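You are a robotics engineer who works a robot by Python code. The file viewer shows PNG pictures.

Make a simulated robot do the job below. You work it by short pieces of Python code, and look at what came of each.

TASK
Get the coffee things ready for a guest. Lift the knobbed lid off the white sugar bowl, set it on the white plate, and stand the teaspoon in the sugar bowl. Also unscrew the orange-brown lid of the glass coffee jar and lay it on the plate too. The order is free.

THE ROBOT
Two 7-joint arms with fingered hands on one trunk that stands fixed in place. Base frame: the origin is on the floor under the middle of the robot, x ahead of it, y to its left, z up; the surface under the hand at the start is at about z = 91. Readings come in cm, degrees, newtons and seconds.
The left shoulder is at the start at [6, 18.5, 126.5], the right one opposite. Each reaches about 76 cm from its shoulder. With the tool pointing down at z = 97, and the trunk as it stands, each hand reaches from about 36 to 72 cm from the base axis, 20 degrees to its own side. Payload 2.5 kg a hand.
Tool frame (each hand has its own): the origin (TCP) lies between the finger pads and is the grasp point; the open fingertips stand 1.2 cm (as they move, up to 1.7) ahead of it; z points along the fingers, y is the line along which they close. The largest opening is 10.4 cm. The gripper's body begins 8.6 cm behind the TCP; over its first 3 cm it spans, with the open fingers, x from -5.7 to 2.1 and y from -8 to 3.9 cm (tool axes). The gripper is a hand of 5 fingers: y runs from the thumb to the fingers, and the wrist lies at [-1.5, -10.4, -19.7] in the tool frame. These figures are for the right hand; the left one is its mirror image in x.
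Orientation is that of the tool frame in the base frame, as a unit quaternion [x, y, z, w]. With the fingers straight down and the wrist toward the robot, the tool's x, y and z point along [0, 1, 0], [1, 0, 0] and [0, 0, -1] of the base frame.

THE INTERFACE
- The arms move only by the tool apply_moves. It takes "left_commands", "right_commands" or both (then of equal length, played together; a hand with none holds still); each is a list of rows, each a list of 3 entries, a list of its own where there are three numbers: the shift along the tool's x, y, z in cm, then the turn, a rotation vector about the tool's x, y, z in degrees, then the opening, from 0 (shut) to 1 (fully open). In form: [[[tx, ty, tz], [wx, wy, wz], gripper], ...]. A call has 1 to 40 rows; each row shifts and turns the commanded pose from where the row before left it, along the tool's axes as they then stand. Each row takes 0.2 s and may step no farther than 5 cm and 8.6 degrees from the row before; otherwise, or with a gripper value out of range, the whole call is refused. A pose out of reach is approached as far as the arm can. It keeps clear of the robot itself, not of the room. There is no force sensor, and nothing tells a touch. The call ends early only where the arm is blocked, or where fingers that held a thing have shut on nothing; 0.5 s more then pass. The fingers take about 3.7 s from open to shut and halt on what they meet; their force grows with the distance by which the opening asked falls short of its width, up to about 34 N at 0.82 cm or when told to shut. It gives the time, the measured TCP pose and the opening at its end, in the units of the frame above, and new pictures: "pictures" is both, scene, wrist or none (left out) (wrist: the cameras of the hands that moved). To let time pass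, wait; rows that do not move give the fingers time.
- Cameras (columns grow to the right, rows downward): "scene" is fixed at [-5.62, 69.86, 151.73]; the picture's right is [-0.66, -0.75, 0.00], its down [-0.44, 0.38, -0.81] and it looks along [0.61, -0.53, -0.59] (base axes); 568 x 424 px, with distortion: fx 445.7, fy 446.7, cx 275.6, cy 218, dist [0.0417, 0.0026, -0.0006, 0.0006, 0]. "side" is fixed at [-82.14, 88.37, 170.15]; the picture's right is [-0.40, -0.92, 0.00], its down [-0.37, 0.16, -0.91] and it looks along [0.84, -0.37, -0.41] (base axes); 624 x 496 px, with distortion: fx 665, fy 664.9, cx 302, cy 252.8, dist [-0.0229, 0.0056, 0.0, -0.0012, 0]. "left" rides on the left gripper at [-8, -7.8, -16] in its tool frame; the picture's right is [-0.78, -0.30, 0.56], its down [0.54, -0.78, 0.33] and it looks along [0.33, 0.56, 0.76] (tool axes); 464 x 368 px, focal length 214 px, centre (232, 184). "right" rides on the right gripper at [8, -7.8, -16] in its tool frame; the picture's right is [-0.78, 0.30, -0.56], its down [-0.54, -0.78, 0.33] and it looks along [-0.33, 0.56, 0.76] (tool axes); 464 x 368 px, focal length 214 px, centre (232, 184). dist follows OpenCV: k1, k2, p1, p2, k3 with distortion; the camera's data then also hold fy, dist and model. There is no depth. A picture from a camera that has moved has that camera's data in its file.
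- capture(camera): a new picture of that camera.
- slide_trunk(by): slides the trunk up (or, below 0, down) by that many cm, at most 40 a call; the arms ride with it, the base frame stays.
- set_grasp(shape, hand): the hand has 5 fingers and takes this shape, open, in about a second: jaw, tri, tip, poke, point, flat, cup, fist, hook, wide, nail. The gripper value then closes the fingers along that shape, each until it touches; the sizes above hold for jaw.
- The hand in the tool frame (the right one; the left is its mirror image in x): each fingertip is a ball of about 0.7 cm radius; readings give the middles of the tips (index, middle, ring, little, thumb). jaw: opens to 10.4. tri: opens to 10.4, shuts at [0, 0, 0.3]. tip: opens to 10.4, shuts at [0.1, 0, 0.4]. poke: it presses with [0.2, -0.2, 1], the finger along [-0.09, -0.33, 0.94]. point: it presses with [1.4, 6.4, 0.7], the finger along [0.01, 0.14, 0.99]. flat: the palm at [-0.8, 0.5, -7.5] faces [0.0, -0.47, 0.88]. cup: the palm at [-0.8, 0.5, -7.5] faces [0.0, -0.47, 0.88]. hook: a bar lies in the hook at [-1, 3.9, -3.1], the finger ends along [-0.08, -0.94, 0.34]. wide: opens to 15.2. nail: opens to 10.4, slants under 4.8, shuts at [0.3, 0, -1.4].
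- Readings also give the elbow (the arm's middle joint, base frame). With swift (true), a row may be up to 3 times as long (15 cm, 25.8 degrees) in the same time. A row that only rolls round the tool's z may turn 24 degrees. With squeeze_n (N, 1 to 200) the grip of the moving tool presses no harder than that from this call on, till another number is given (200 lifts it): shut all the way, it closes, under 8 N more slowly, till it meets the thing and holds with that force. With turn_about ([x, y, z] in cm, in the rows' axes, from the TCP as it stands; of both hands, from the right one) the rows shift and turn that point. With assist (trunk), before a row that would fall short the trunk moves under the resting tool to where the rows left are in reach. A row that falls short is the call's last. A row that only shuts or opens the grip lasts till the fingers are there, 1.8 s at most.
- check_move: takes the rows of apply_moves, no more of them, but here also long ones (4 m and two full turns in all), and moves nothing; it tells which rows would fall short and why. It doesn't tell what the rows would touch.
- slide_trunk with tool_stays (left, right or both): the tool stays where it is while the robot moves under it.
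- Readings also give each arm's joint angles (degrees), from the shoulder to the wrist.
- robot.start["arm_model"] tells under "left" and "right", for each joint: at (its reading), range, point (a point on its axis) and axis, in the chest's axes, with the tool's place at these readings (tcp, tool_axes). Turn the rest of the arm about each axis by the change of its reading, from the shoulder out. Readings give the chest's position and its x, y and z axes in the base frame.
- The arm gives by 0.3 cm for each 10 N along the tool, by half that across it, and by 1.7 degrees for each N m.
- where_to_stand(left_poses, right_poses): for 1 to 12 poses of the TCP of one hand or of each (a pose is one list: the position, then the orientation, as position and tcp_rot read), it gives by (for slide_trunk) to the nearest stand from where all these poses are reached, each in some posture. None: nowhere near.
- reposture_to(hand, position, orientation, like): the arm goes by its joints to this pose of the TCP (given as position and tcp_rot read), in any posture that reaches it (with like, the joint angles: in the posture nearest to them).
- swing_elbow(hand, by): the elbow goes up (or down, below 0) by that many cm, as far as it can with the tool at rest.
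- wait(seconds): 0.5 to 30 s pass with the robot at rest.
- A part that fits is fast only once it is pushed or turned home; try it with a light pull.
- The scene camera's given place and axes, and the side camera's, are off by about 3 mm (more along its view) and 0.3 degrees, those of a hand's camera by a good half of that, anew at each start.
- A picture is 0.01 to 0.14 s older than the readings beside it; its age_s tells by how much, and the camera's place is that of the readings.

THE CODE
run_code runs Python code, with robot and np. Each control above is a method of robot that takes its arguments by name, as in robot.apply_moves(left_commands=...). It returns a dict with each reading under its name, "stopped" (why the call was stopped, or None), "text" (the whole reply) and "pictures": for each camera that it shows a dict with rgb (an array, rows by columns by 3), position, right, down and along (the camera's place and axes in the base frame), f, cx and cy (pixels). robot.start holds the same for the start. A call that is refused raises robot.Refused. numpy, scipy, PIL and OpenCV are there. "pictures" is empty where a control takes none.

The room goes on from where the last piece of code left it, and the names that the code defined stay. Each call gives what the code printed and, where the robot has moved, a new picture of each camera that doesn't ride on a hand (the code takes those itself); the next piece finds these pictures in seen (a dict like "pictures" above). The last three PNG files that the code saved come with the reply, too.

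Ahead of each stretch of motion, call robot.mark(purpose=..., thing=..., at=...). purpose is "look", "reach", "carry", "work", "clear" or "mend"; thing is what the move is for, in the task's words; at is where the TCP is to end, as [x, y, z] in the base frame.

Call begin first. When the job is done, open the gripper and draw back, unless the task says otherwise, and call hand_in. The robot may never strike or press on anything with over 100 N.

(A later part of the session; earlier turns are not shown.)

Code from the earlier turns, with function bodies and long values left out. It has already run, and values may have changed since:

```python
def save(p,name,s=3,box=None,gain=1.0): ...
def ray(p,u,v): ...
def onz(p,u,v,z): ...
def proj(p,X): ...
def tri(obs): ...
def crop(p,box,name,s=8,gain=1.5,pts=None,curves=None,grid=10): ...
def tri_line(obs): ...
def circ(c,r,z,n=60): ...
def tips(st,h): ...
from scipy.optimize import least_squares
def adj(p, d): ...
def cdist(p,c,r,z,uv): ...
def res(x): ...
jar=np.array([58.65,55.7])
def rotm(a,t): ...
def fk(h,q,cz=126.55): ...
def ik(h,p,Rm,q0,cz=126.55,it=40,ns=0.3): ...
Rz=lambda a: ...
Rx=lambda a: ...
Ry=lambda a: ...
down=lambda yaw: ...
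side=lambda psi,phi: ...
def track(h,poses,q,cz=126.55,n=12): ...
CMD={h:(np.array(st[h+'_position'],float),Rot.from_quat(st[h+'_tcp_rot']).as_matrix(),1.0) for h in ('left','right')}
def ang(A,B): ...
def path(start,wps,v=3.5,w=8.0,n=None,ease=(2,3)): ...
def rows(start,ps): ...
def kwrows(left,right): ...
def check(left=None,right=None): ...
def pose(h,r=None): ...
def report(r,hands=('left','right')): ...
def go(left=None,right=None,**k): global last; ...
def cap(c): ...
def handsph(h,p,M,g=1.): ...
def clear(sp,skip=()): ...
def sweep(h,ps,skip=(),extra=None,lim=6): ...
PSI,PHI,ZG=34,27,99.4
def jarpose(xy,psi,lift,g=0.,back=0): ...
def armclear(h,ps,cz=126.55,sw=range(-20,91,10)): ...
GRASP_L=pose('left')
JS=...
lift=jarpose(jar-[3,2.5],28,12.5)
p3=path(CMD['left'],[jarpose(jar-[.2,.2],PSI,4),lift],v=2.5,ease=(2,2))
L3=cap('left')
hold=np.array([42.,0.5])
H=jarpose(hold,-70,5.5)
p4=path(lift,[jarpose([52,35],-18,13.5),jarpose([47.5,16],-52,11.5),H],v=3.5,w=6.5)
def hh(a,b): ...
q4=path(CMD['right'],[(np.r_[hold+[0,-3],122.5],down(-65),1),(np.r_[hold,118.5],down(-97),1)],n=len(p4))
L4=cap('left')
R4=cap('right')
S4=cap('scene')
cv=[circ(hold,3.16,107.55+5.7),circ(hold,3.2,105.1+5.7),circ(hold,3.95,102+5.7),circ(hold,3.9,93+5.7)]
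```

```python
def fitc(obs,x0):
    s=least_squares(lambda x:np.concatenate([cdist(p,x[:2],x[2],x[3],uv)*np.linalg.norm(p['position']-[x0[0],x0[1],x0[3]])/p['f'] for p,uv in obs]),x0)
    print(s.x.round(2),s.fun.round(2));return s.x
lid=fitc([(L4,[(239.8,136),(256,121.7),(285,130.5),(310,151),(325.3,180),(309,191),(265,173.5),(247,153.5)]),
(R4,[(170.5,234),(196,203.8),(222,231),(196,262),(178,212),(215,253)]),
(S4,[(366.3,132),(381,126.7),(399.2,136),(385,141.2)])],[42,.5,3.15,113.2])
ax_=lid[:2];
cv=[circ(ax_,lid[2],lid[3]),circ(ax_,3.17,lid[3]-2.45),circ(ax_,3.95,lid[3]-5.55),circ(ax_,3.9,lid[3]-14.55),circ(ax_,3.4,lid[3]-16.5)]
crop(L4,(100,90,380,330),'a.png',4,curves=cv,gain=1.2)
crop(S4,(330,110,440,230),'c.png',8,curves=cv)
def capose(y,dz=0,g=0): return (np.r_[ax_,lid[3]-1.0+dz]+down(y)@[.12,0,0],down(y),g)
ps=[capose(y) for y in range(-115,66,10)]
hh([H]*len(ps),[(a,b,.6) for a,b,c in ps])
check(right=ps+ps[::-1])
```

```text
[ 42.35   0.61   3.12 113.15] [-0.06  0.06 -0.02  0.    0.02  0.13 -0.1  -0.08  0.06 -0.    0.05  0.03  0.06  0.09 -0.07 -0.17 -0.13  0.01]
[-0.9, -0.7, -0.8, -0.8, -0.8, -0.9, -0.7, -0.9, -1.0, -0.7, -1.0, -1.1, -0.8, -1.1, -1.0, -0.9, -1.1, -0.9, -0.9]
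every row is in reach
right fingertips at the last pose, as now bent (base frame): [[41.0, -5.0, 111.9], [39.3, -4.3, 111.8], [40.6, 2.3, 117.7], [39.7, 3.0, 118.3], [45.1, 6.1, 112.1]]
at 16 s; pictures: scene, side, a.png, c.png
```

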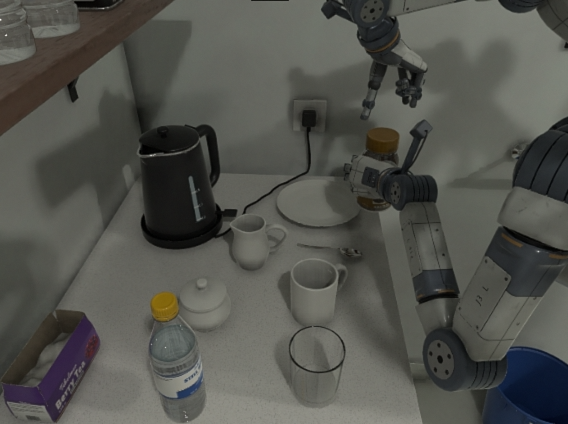

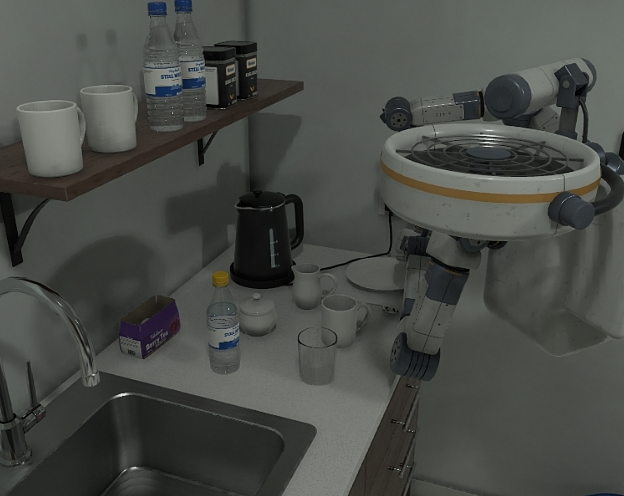

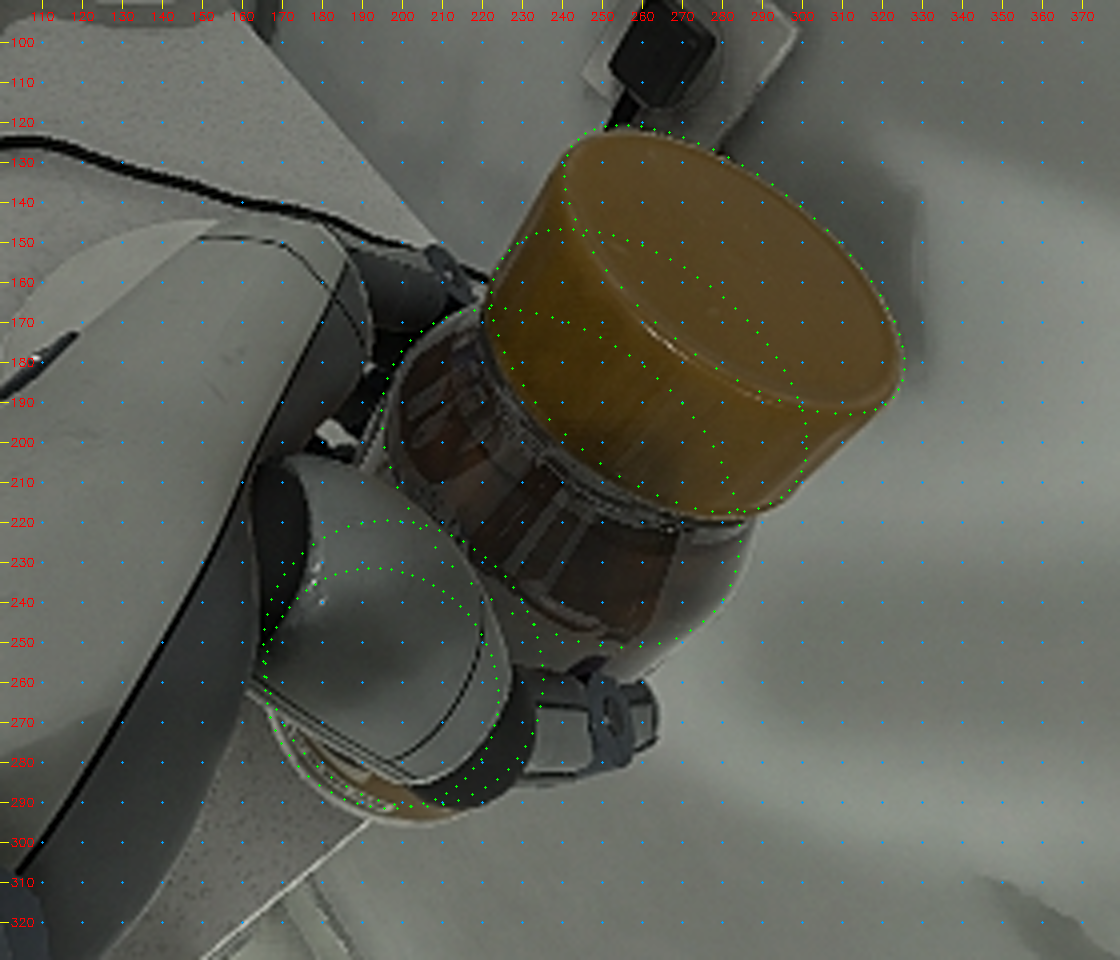

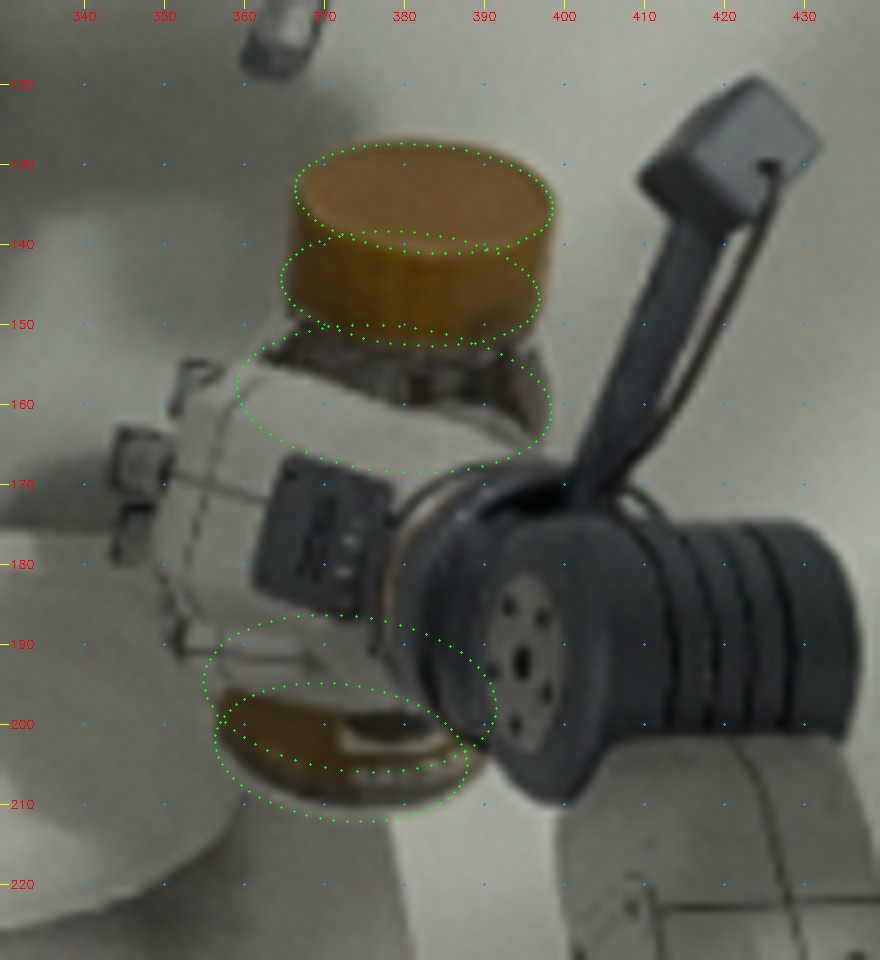

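```python
A=handsph('left',H[0],H[1],.6)
print([round(float((np.linalg.norm(A[:,None,:3]-B[None,:,:3],axis=2)-A[:,None,3]-B[None,:,3]).min()),1) for B in [handsph('right',a,b,.8) for a,b,c in ps]])
ax_=np.array([42.28,0.6])
Y0,Y1=-112,62
robot.mark(purpose='reach',thing='orange-brown lid of the coffee jar',at=capose(Y0)[0].round(1).tolist())
p5=path(CMD['right'],[capose(-100,3,.92),capose(Y0,0,.82)],v=1.8)
r=go(right=p5+[capose(Y0)]*2)
L5=cap('left');R5=cap('right');S5=cap('scene')
crop(L5,(130,70,410,310),'a.png',4,gain=1.2)
crop(R5,(100,100,360,350),'b.png',4,gain=1.5)
crop(S5,(320,80,460,230),'c.png',6)
```

```text
[1.9, 1.4, 1.1, 1.0, 1.2, 1.0, 1.1, 1.4, 2.0, 2.2, 2.4, 2.9, 3.2, 3.2, 2.9, 2.7, 2.5, 1.8, 1.3]
t 19.3 stopped None chest [-0.0, -0.02, 126.57]
left [ 42.33  -0.41 104.8 ] off [ 0.02 -0.06 -0.1 ] rot off [-0.11  0.    0.13] w 5.9 
   q [-1.8, 17.8, -23.8, 131.9, 12.0, -53.0, 78.6] elbow [6.93, 26.16, 100.41] 
   tips [[-0.54, 4.34, 0.33], [1.18, 4.24, 0.41], [2.81, 4.02, 0.03], [4.19, 3.93, -1.24], [-0.08, -3.89, 0.26]]
right [ 42.47   0.71 112.13] off [ 0.08  0.15 -0.02] rot off [ 0.    0.   -0.01] w 4.92 
   q [112.6, -14.3, -117.7, 53.0, -58.6, 115.8, -11.0] elbow [30.3, -9.98, 135.31] 
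   tips [[0.94, 3.6, 0.42], [-0.97, 3.69, 0.39], [-2.55, -0.72, -6.07], [-3.63, -0.78, -6.74], [0.06, -3.65, 0.35]]
at 19 s; pictures: scene, side, a.png, b.png, c.png
```

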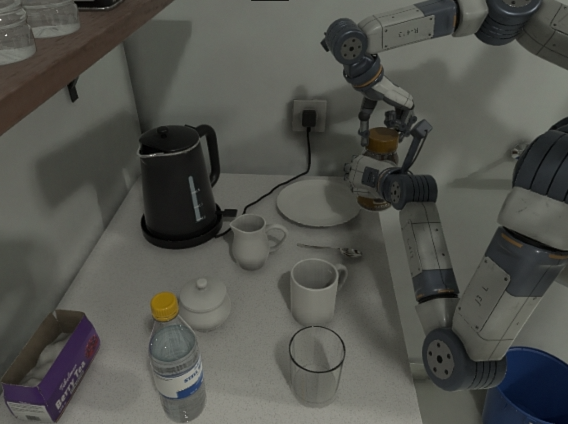

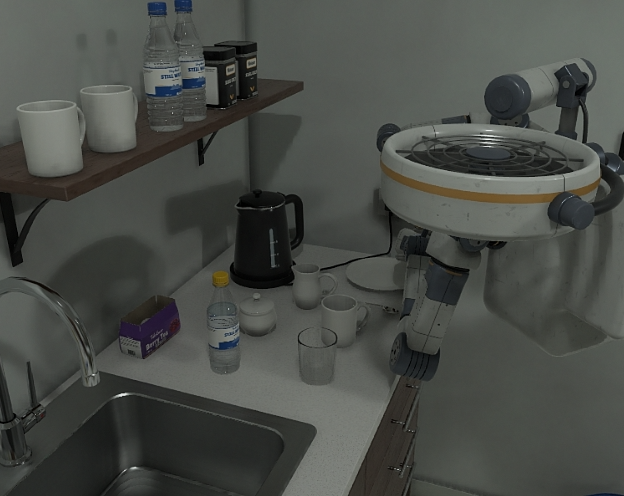

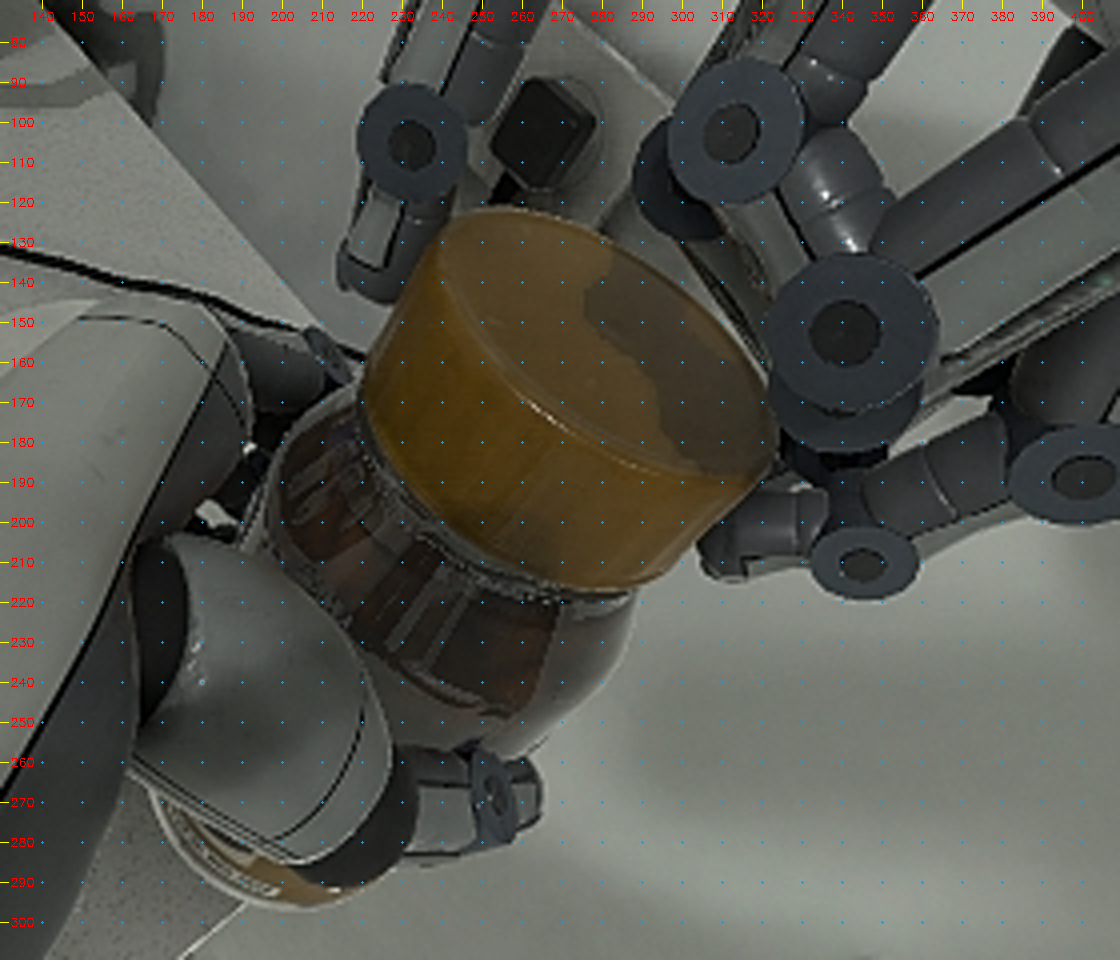

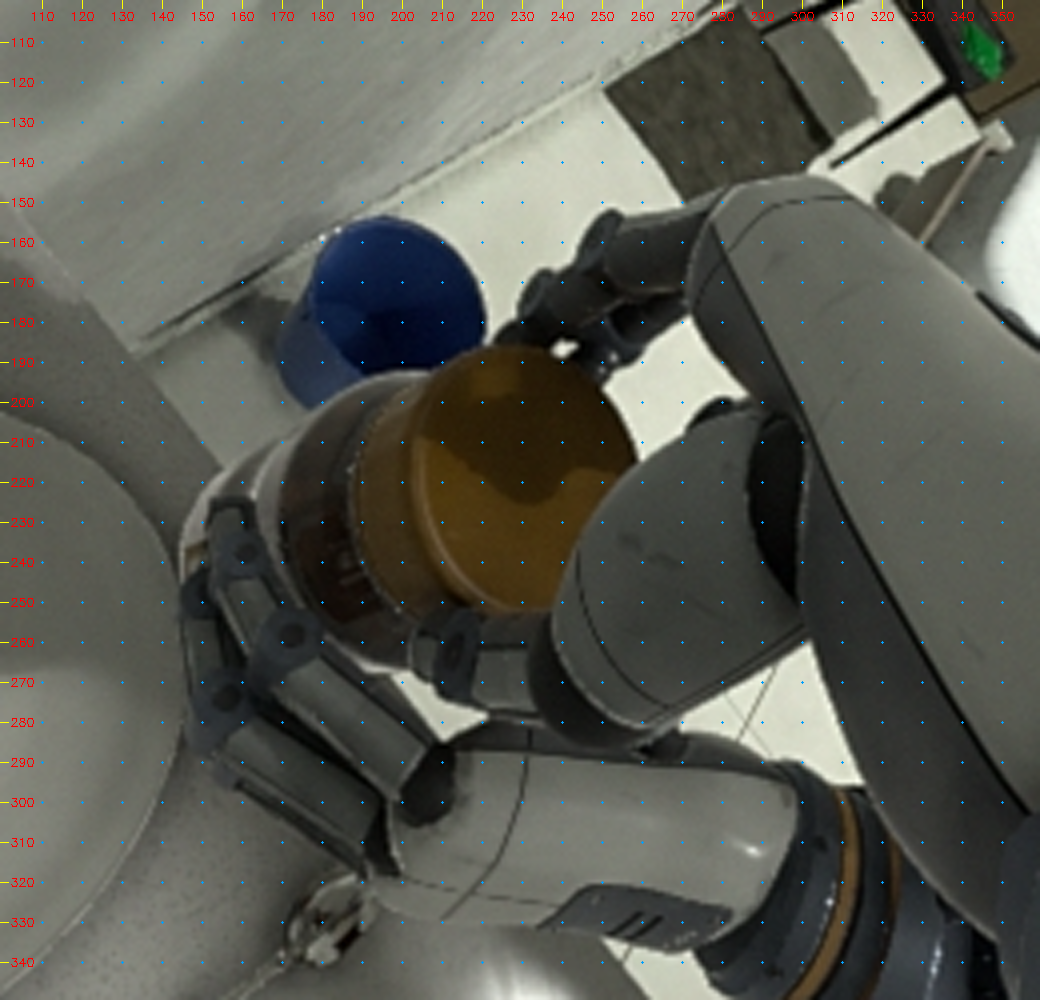

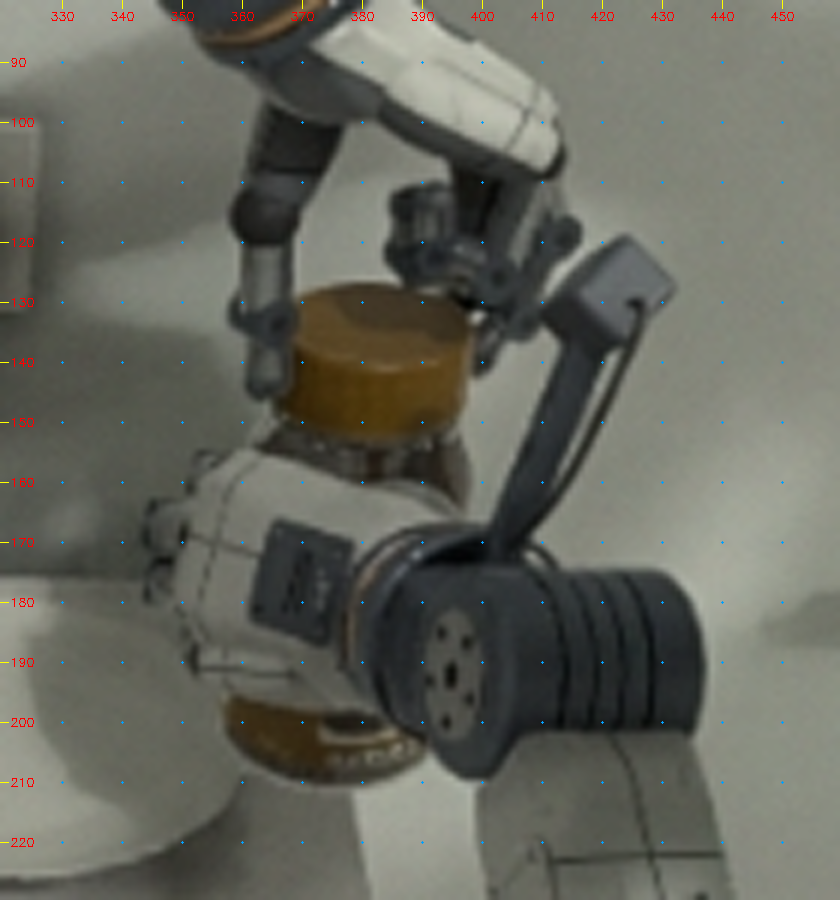

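```python
ax_=np.array([42.32,0.58])
def capose(y,dz=0,g=0): return (np.r_[ax_,lid[3]-1.0+dz],down(y),g)
robot.mark(purpose='work',thing='orange-brown lid of the coffee jar',at=capose(Y1)[0].round(1).tolist())
r=go(right=[capose(y,.15*(y-Y0)/174) for y in (-109,-104,-97,-89,-81,-75,-72)])
L6=cap('left');R6=cap('right');S6=cap('scene')
crop(L6,(130,70,410,310),'a.png',4,gain=1.2)
crop(R6,(100,100,360,350),'b.png',4,gain=1.5)
crop(S6,(320,80,460,230),'c.png',6)
```

```text
t 21.2 stopped None chest [-0.0, -0.03, 126.59]
left [ 42.46  -0.37 104.89] off [ 0.15 -0.02 -0.01] rot off [-0.05 -0.35  0.17] w 5.89 
   q [-2.1, 17.7, -23.8, 132.1, 11.6, -52.7, 78.6] elbow [6.95, 25.91, 100.48] 
   tips [[-0.7, 4.26, 0.42], [1.03, 4.13, 0.44], [2.64, 4.06, 0.01], [4.19, 3.93, -1.24], [0.17, -4.06, 0.31]]
right [ 42.54   0.76 112.05] off [ 0.22  0.18 -0.13] rot off [0.1  0.13 0.06] w 4.78 
   q [111.0, -3.5, -103.3, 80.3, -84.6, 112.2, -30.8] elbow [31.1, -14.77, 135.9] 
   tips [[1.03, 3.52, 0.39], [-0.8, 3.74, 0.44], [-2.54, -0.35, -6.63], [-3.75, -0.64, -7.05], [-0.67, -3.6, 0.18]]
at 21 s; pictures: scene, side, a.png, b.png, c.png
```

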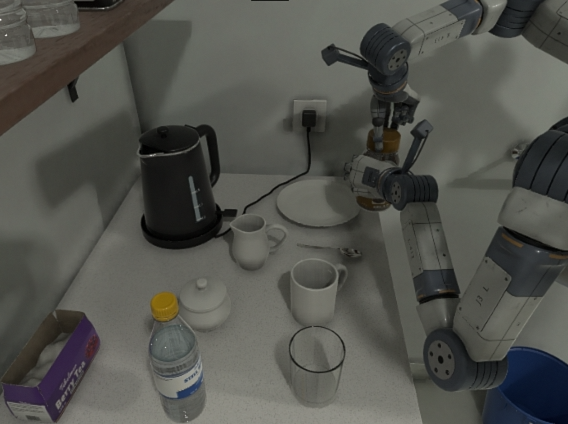

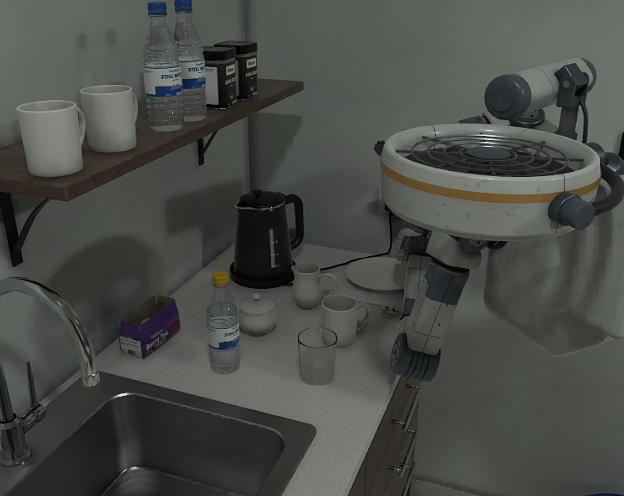

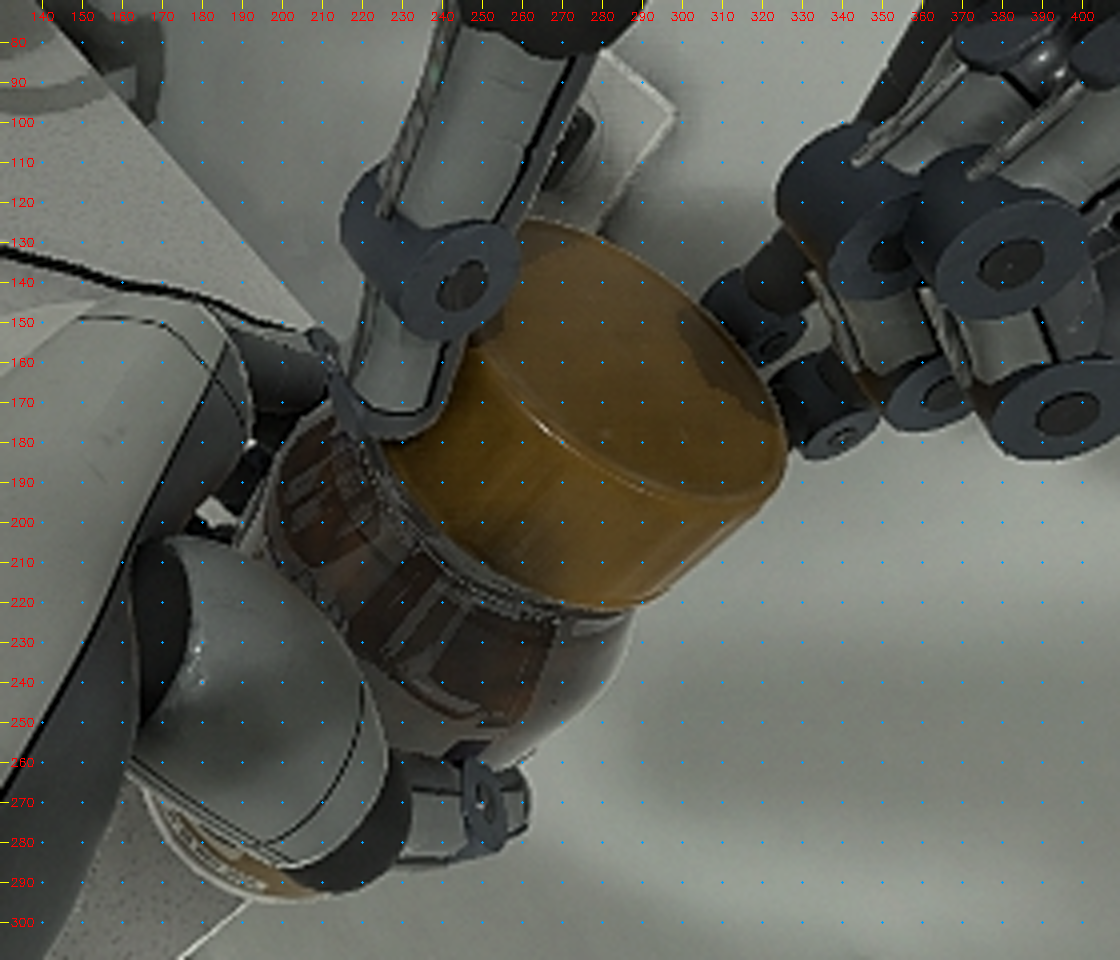

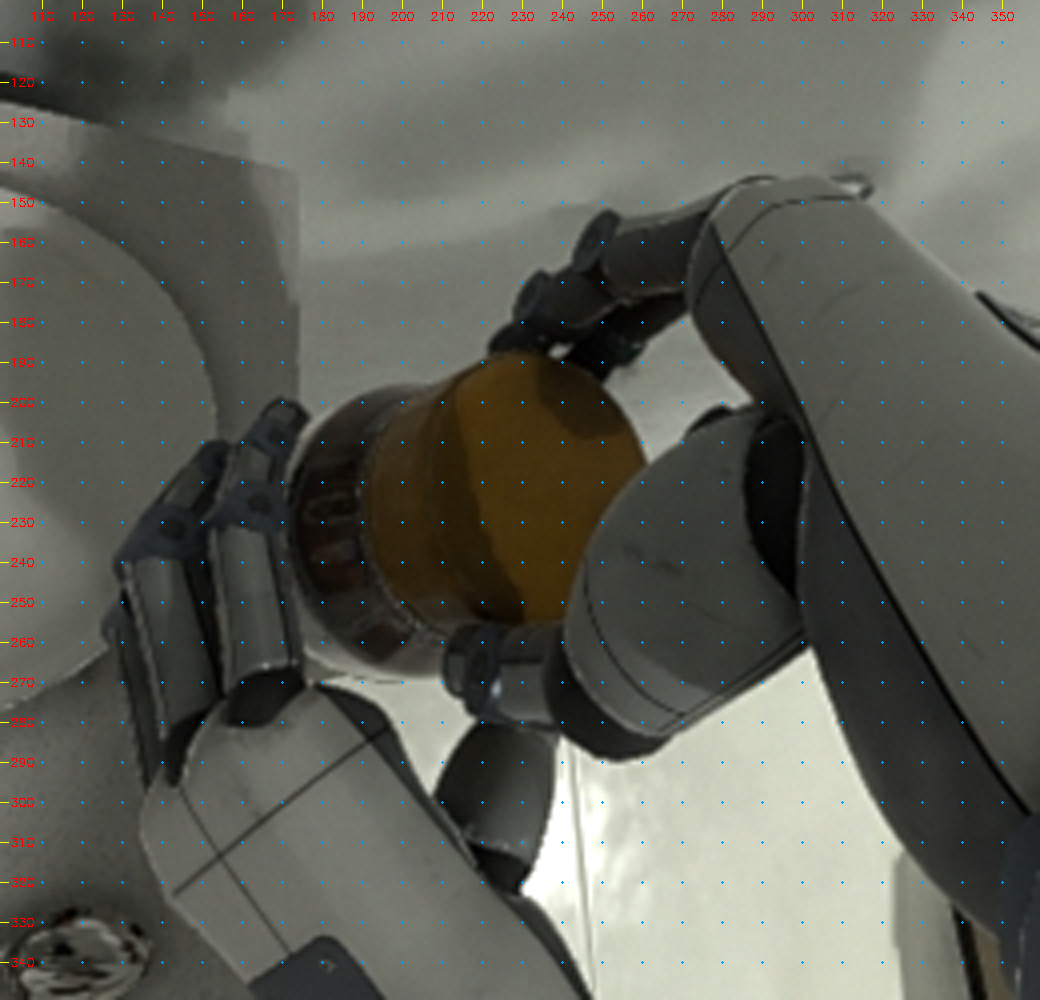

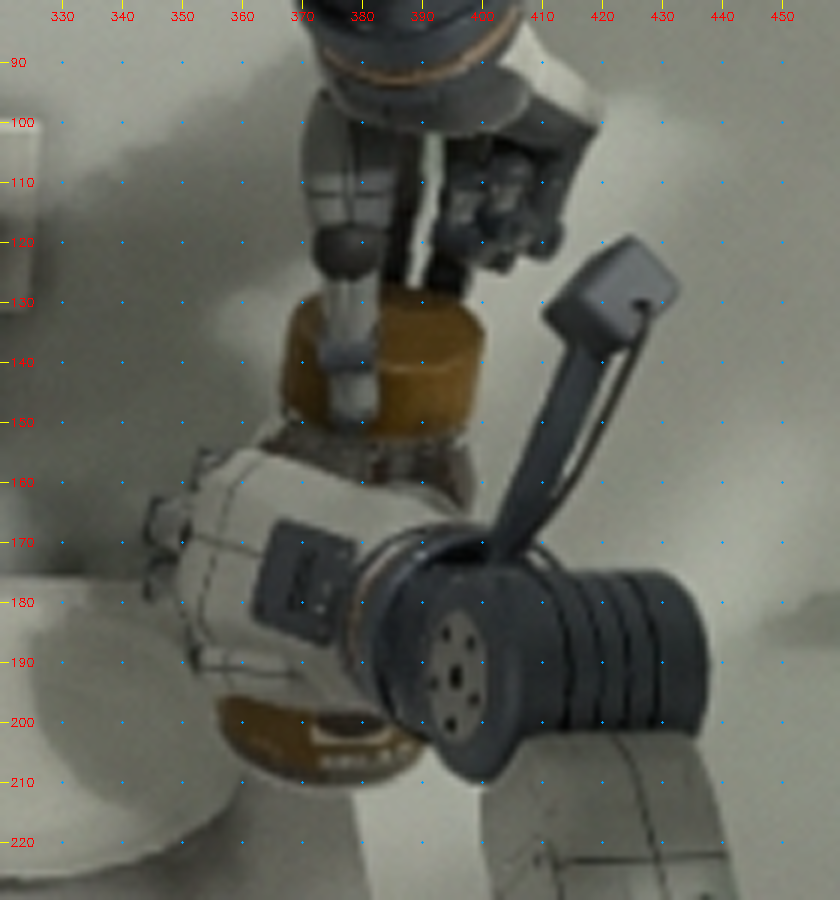

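```python
def yaws(a,b,w=12):
    n=int(np.ceil(abs(b-a)/w))+2;k=np.arange(n);pr=np.minimum(1,np.minimum((k+1)/2.5,(n-k)/2.5));return a+(b-a)*np.cumsum(pr)/pr.sum()
r=go(right=[capose(y,.15*(y-Y0)/174) for y in yaws(-72,Y1)])
def look3():
    a,b,c=cap('left'),cap('right'),cap('scene')
    crop(a,(130,70,410,310),'a.png',4,gain=1.3)
    crop(b,(100,100,360,350),'b.png',4,gain=1.6)
    crop(c,(320,80,460,230),'c.png',6)
    return a,b,c
L7,R7,S7=look3()
```

```text
t 24.5 stopped None chest [-0.01, -0.02, 126.54]
left [ 42.35  -0.25 104.89] off [ 0.04  0.1  -0.01] rot off [ 0.48 -0.22  0.24] w 5.86 
   q [-1.9, 17.9, -23.7, 132.1, 11.7, -53.0, 78.5] elbow [7.05, 25.96, 100.31] 
   tips [[-0.58, 4.36, 0.43], [1.03, 4.13, 0.44], [2.82, 4.07, 0.03], [4.19, 3.93, -1.24], [0.11, -3.88, 0.25]]
right [ 42.41   0.53 112.34] off [ 0.09 -0.05  0.04] rot off [-0.56  0.14  0.12] w 4.74 
   q [104.7, 36.6, -95.8, 107.4, -83.9, 53.3, -170.1] elbow [28.28, -33.08, 131.98] 
   tips [[0.93, 3.52, 0.4], [-0.94, 3.49, 0.34], [-2.54, -0.35, -6.63], [-3.75, -0.64, -7.05], [0.13, -3.75, 0.3]]
at 24 s; pictures: scene, side, a.png, b.png, c.png
```

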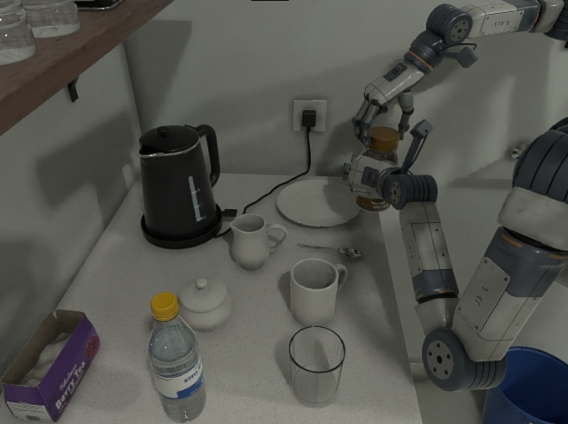

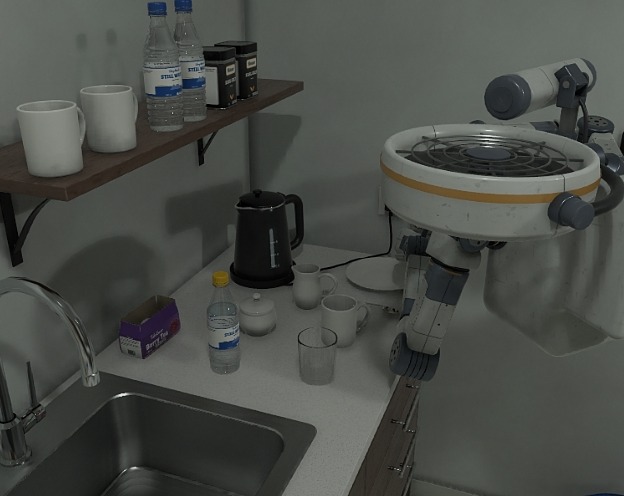

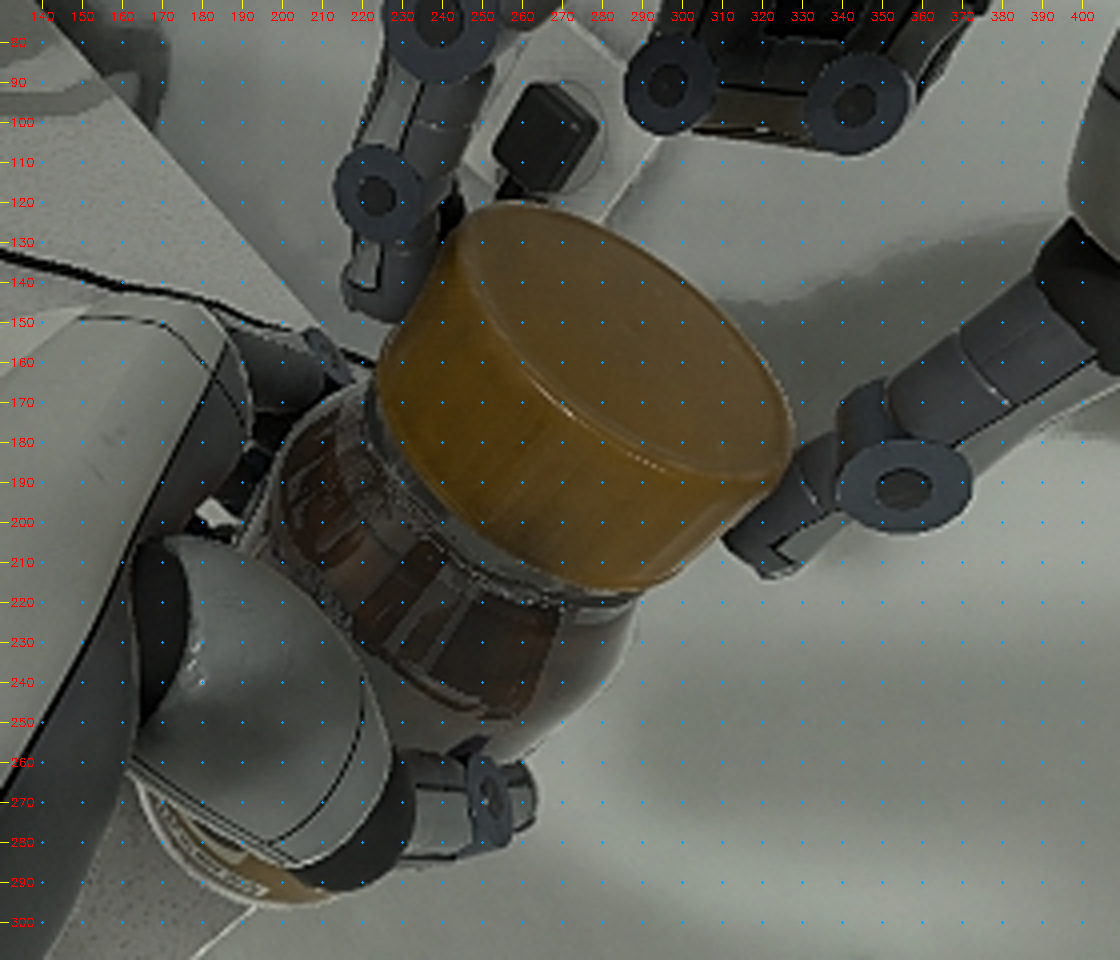

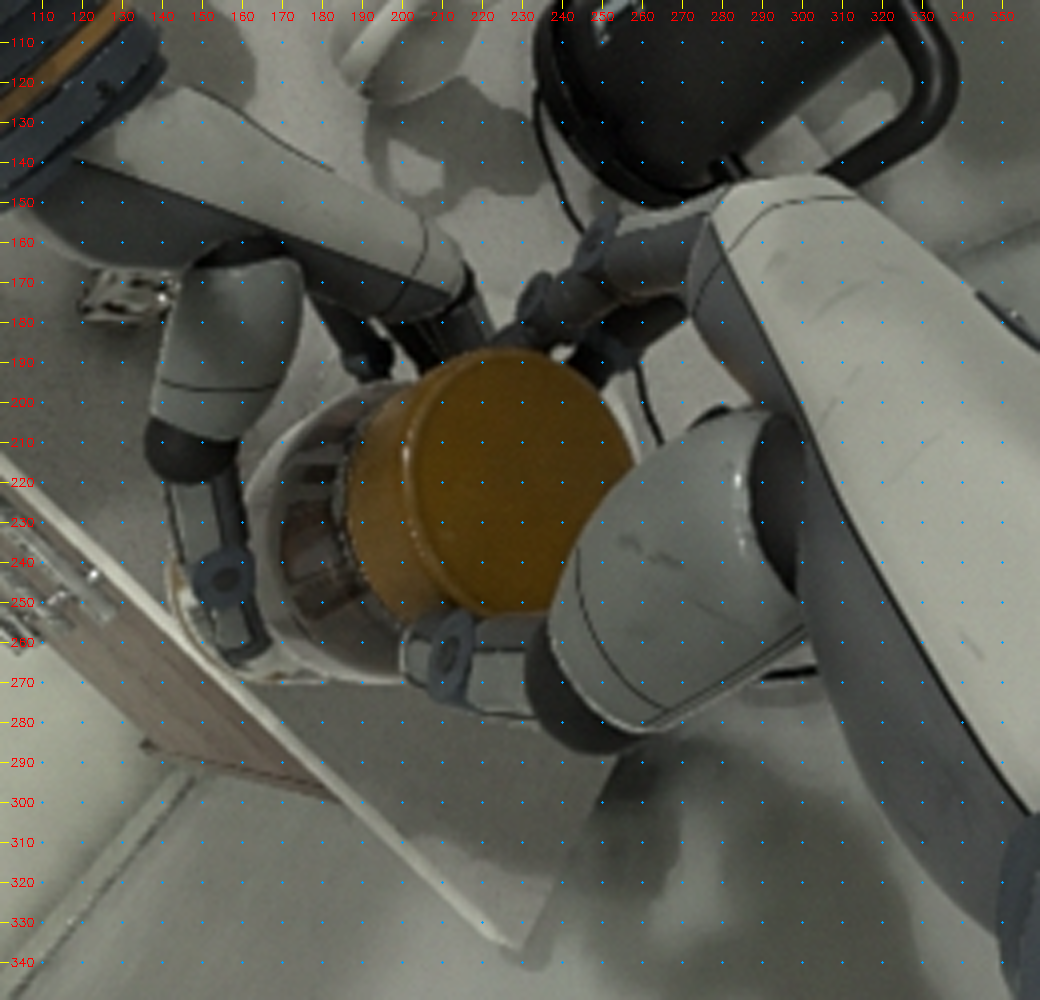

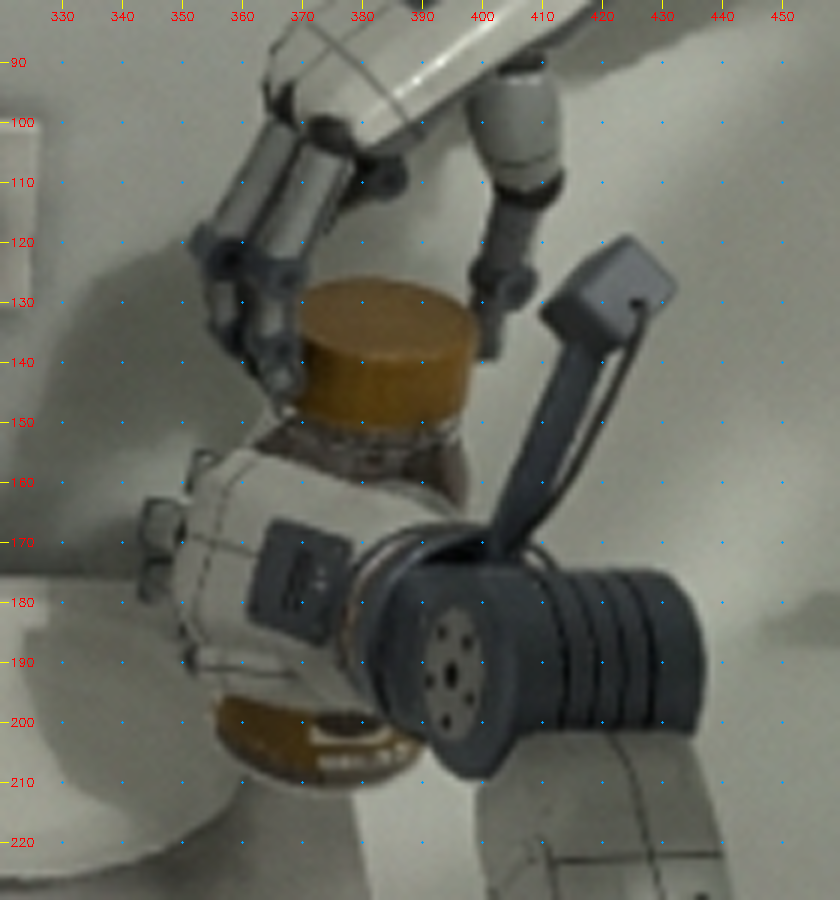

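```python
back=[capose(Y1,.15,.8)]+[capose(y,.2,.8) for y in yaws(Y1,Y0,18)]
fwd=[capose(y,.2+.22*(y-Y0)/174) for y in yaws(Y0,Y1)]
c=robot.check_move(**kwrows(None,back+fwd))['text'];print(c)
if c.startswith('every'):
    r=go(right=back+[capose(Y0,.2,.8),capose(Y0,.2,0)])
    if not r['stopped'] and np.linalg.norm(pose('right')[0]-CMD['right'][0])<.5 and ang(pose('right')[1],CMD['right'][1])<2:
        r=go(right=fwd)
L8,R8,S8=look3()
```

```text
every row is in reach
right fingertips at the last pose, as now bent (base frame): [[43.3, 4.2, 112.2], [44.9, 3.3, 112.2], [44.5, -0.9, 119.2], [45.4, -1.6, 119.7], [40.6, -2.6, 112.3]]
t 29.9 stopped None chest [-0.0, -0.02, 126.57]
left [ 42.34  -0.33 104.79] off [ 0.03  0.02 -0.11] rot off [-0.1  -0.08 -0.  ] w 5.88 
   q [-1.9, 17.9, -23.8, 132.0, 12.1, -52.8, 78.6] elbow [7.05, 25.96, 100.31] 
   tips [[-0.58, 4.36, 0.43], [1.03, 4.13, 0.44], [2.82, 4.07, 0.03], [4.19, 3.93, -1.24], [0.13, -3.99, 0.34]]
right [ 42.47   0.67 112.34] off [ 0.15  0.09 -0.01] rot off [-0.07 -0.34  0.21] w 5.05 
   q [113.3, -14.1, -117.7, 53.8, -58.1, 115.4, -10.7] elbow [30.0, -9.98, 135.58] 
   tips [[0.88, 3.57, 0.39], [-0.9, 3.74, 0.26], [-2.47, -0.8, -5.99], [-3.57, -0.72, -6.67], [0.03, -3.47, 0.31]]
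t 33.7 stopped None chest [-0.0, -0.03, 126.59]
left [ 42.47  -0.23 104.87] off [ 0.16  0.12 -0.03] rot off [0.18 0.42 0.11] w 5.92 
   q [-1.5, 17.8, -23.7, 131.9, 12.2, -53.6, 78.7] elbow [6.89, 25.9, 100.42] 
   tips [[-0.56, 4.26, 0.39], [1.03, 4.13, 0.44], [2.74, 4.05, 0.0], [4.19, 3.93, -1.24], [-0.07, -3.9, 0.32]]
right [ 42.35   0.51 112.72] off [ 0.03 -0.07  0.15] rot off [-0.28 -0.17  0.57] w 4.84 
   q [103.8, 36.9, -94.3, 107.4, -84.2, 54.1, -170.5] elbow [28.25, -33.16, 131.59] 
   tips [[0.88, 3.57, 0.39], [-0.93, 3.62, 0.47], [-2.48, -0.5, -6.58], [-3.67, -0.54, -6.94], [0.03, -3.47, 0.31]]
at 34 s; pictures: scene, side, a.png, b.png, c.png
```

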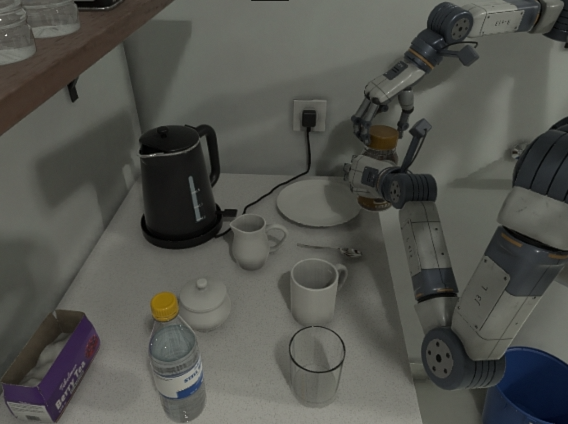

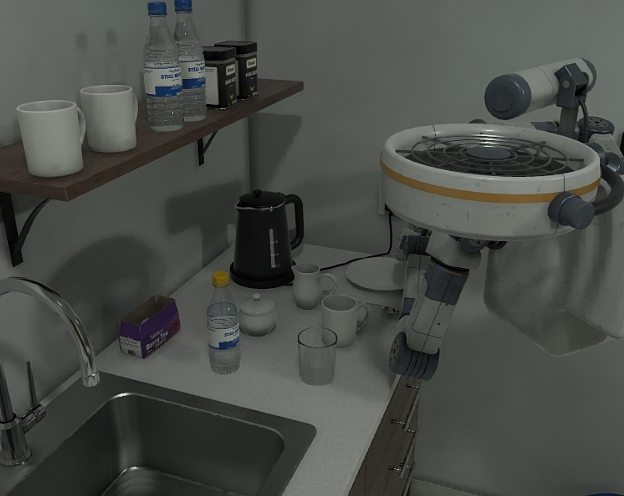

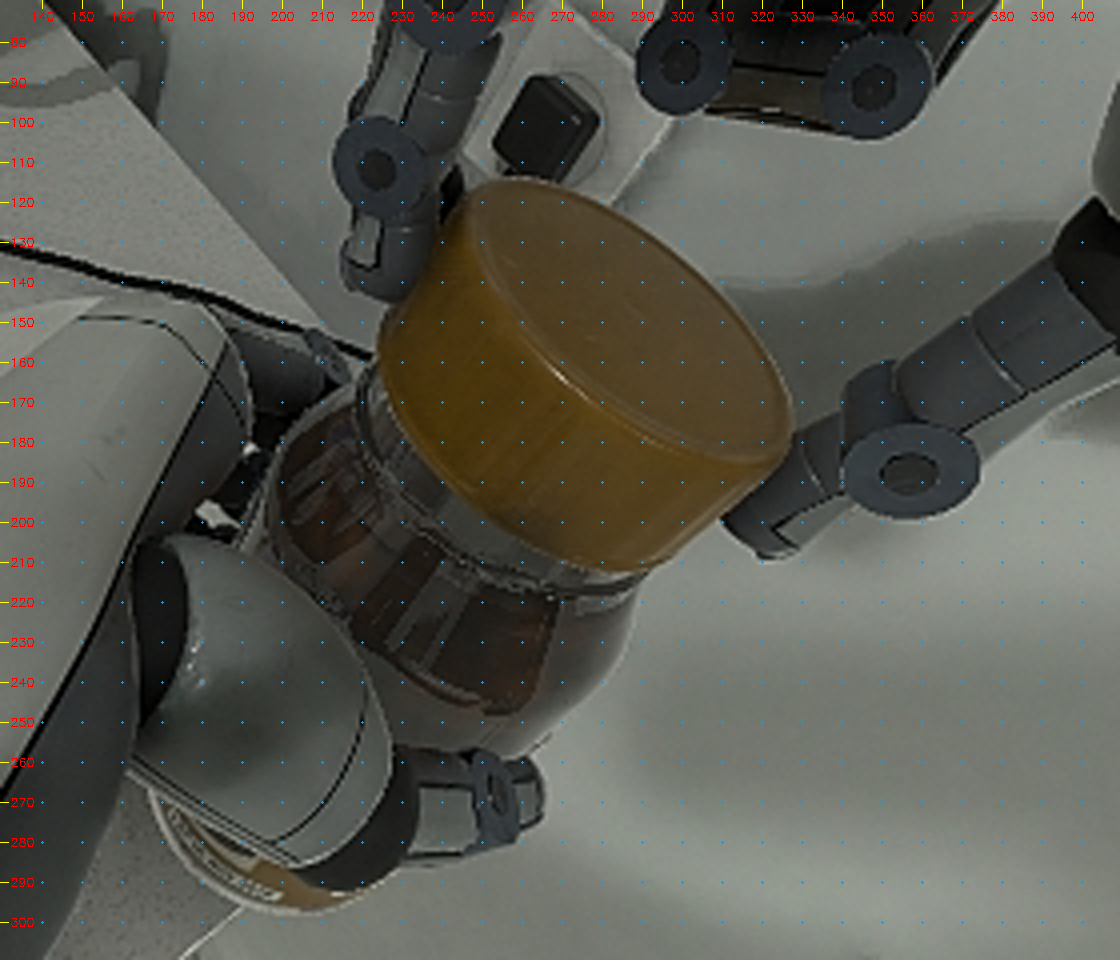

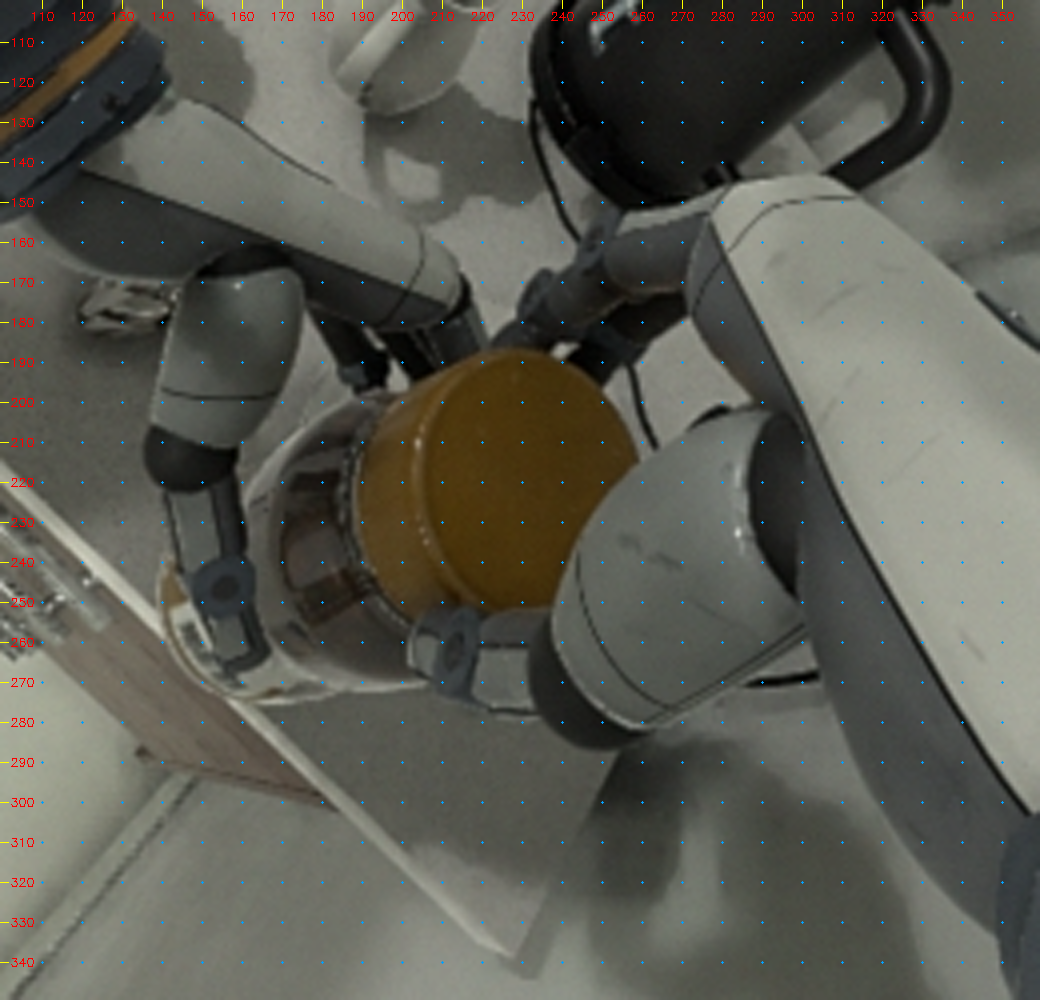

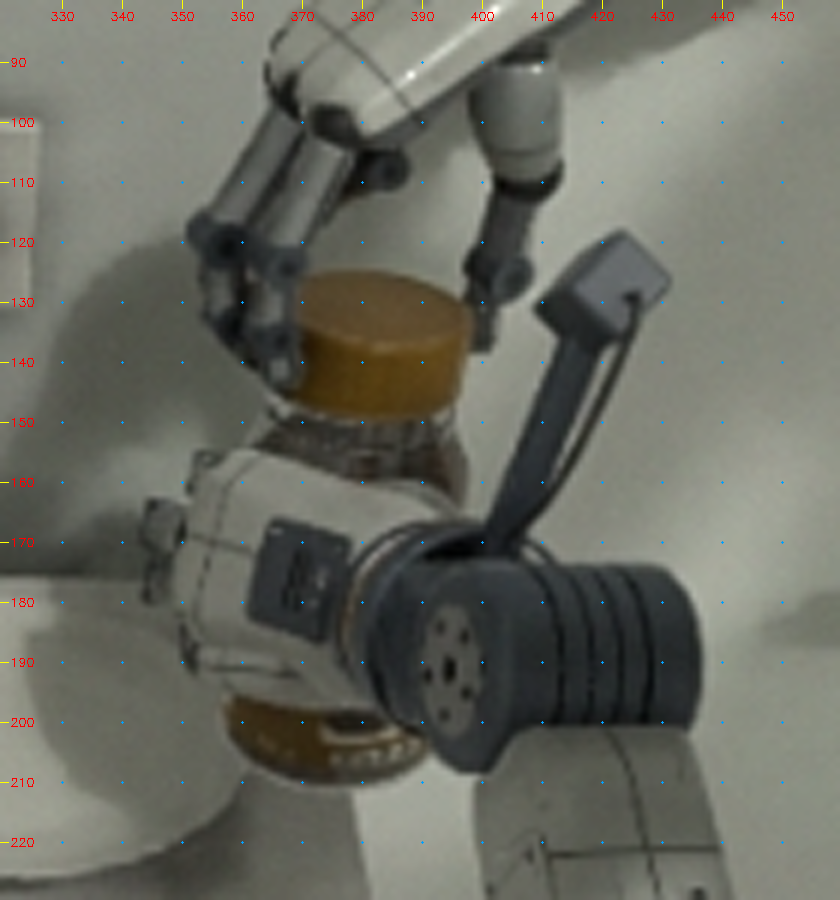

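```python
r=go(right=[capose(Y1,.72),capose(Y1,1.02)])
L9,R9,S9=look3()
```

```text
t 34.5 stopped None chest [-0.01, -0.02, 126.59]
left [ 42.43  -0.24 104.92] off [0.12 0.11 0.02] rot off [-0.03  0.18 -0.06] w 5.92 
   q [-1.6, 17.8, -23.7, 132.0, 12.2, -53.4, 78.7] elbow [6.89, 25.9, 100.42] 
   tips [[-0.56, 4.26, 0.39], [1.17, 4.26, 0.38], [2.74, 4.05, 0.0], [4.19, 3.93, -1.24], [-0.07, -4.03, 0.27]]
right [ 42.36   0.65 113.13] off [ 0.04  0.07 -0.04] rot off [-0.08  0.14  0.34] w 4.84 
   q [104.2, 36.8, -94.0, 107.3, -83.6, 54.5, -170.3] elbow [28.08, -32.75, 132.08] 
   tips [[0.88, 3.57, 0.39], [-0.93, 3.62, 0.47], [-2.48, -0.5, -6.58], [-3.67, -0.54, -6.94], [0.03, -3.47, 0.31]]
at 35 s; pictures: scene, side, a.png, b.png, c.png
```

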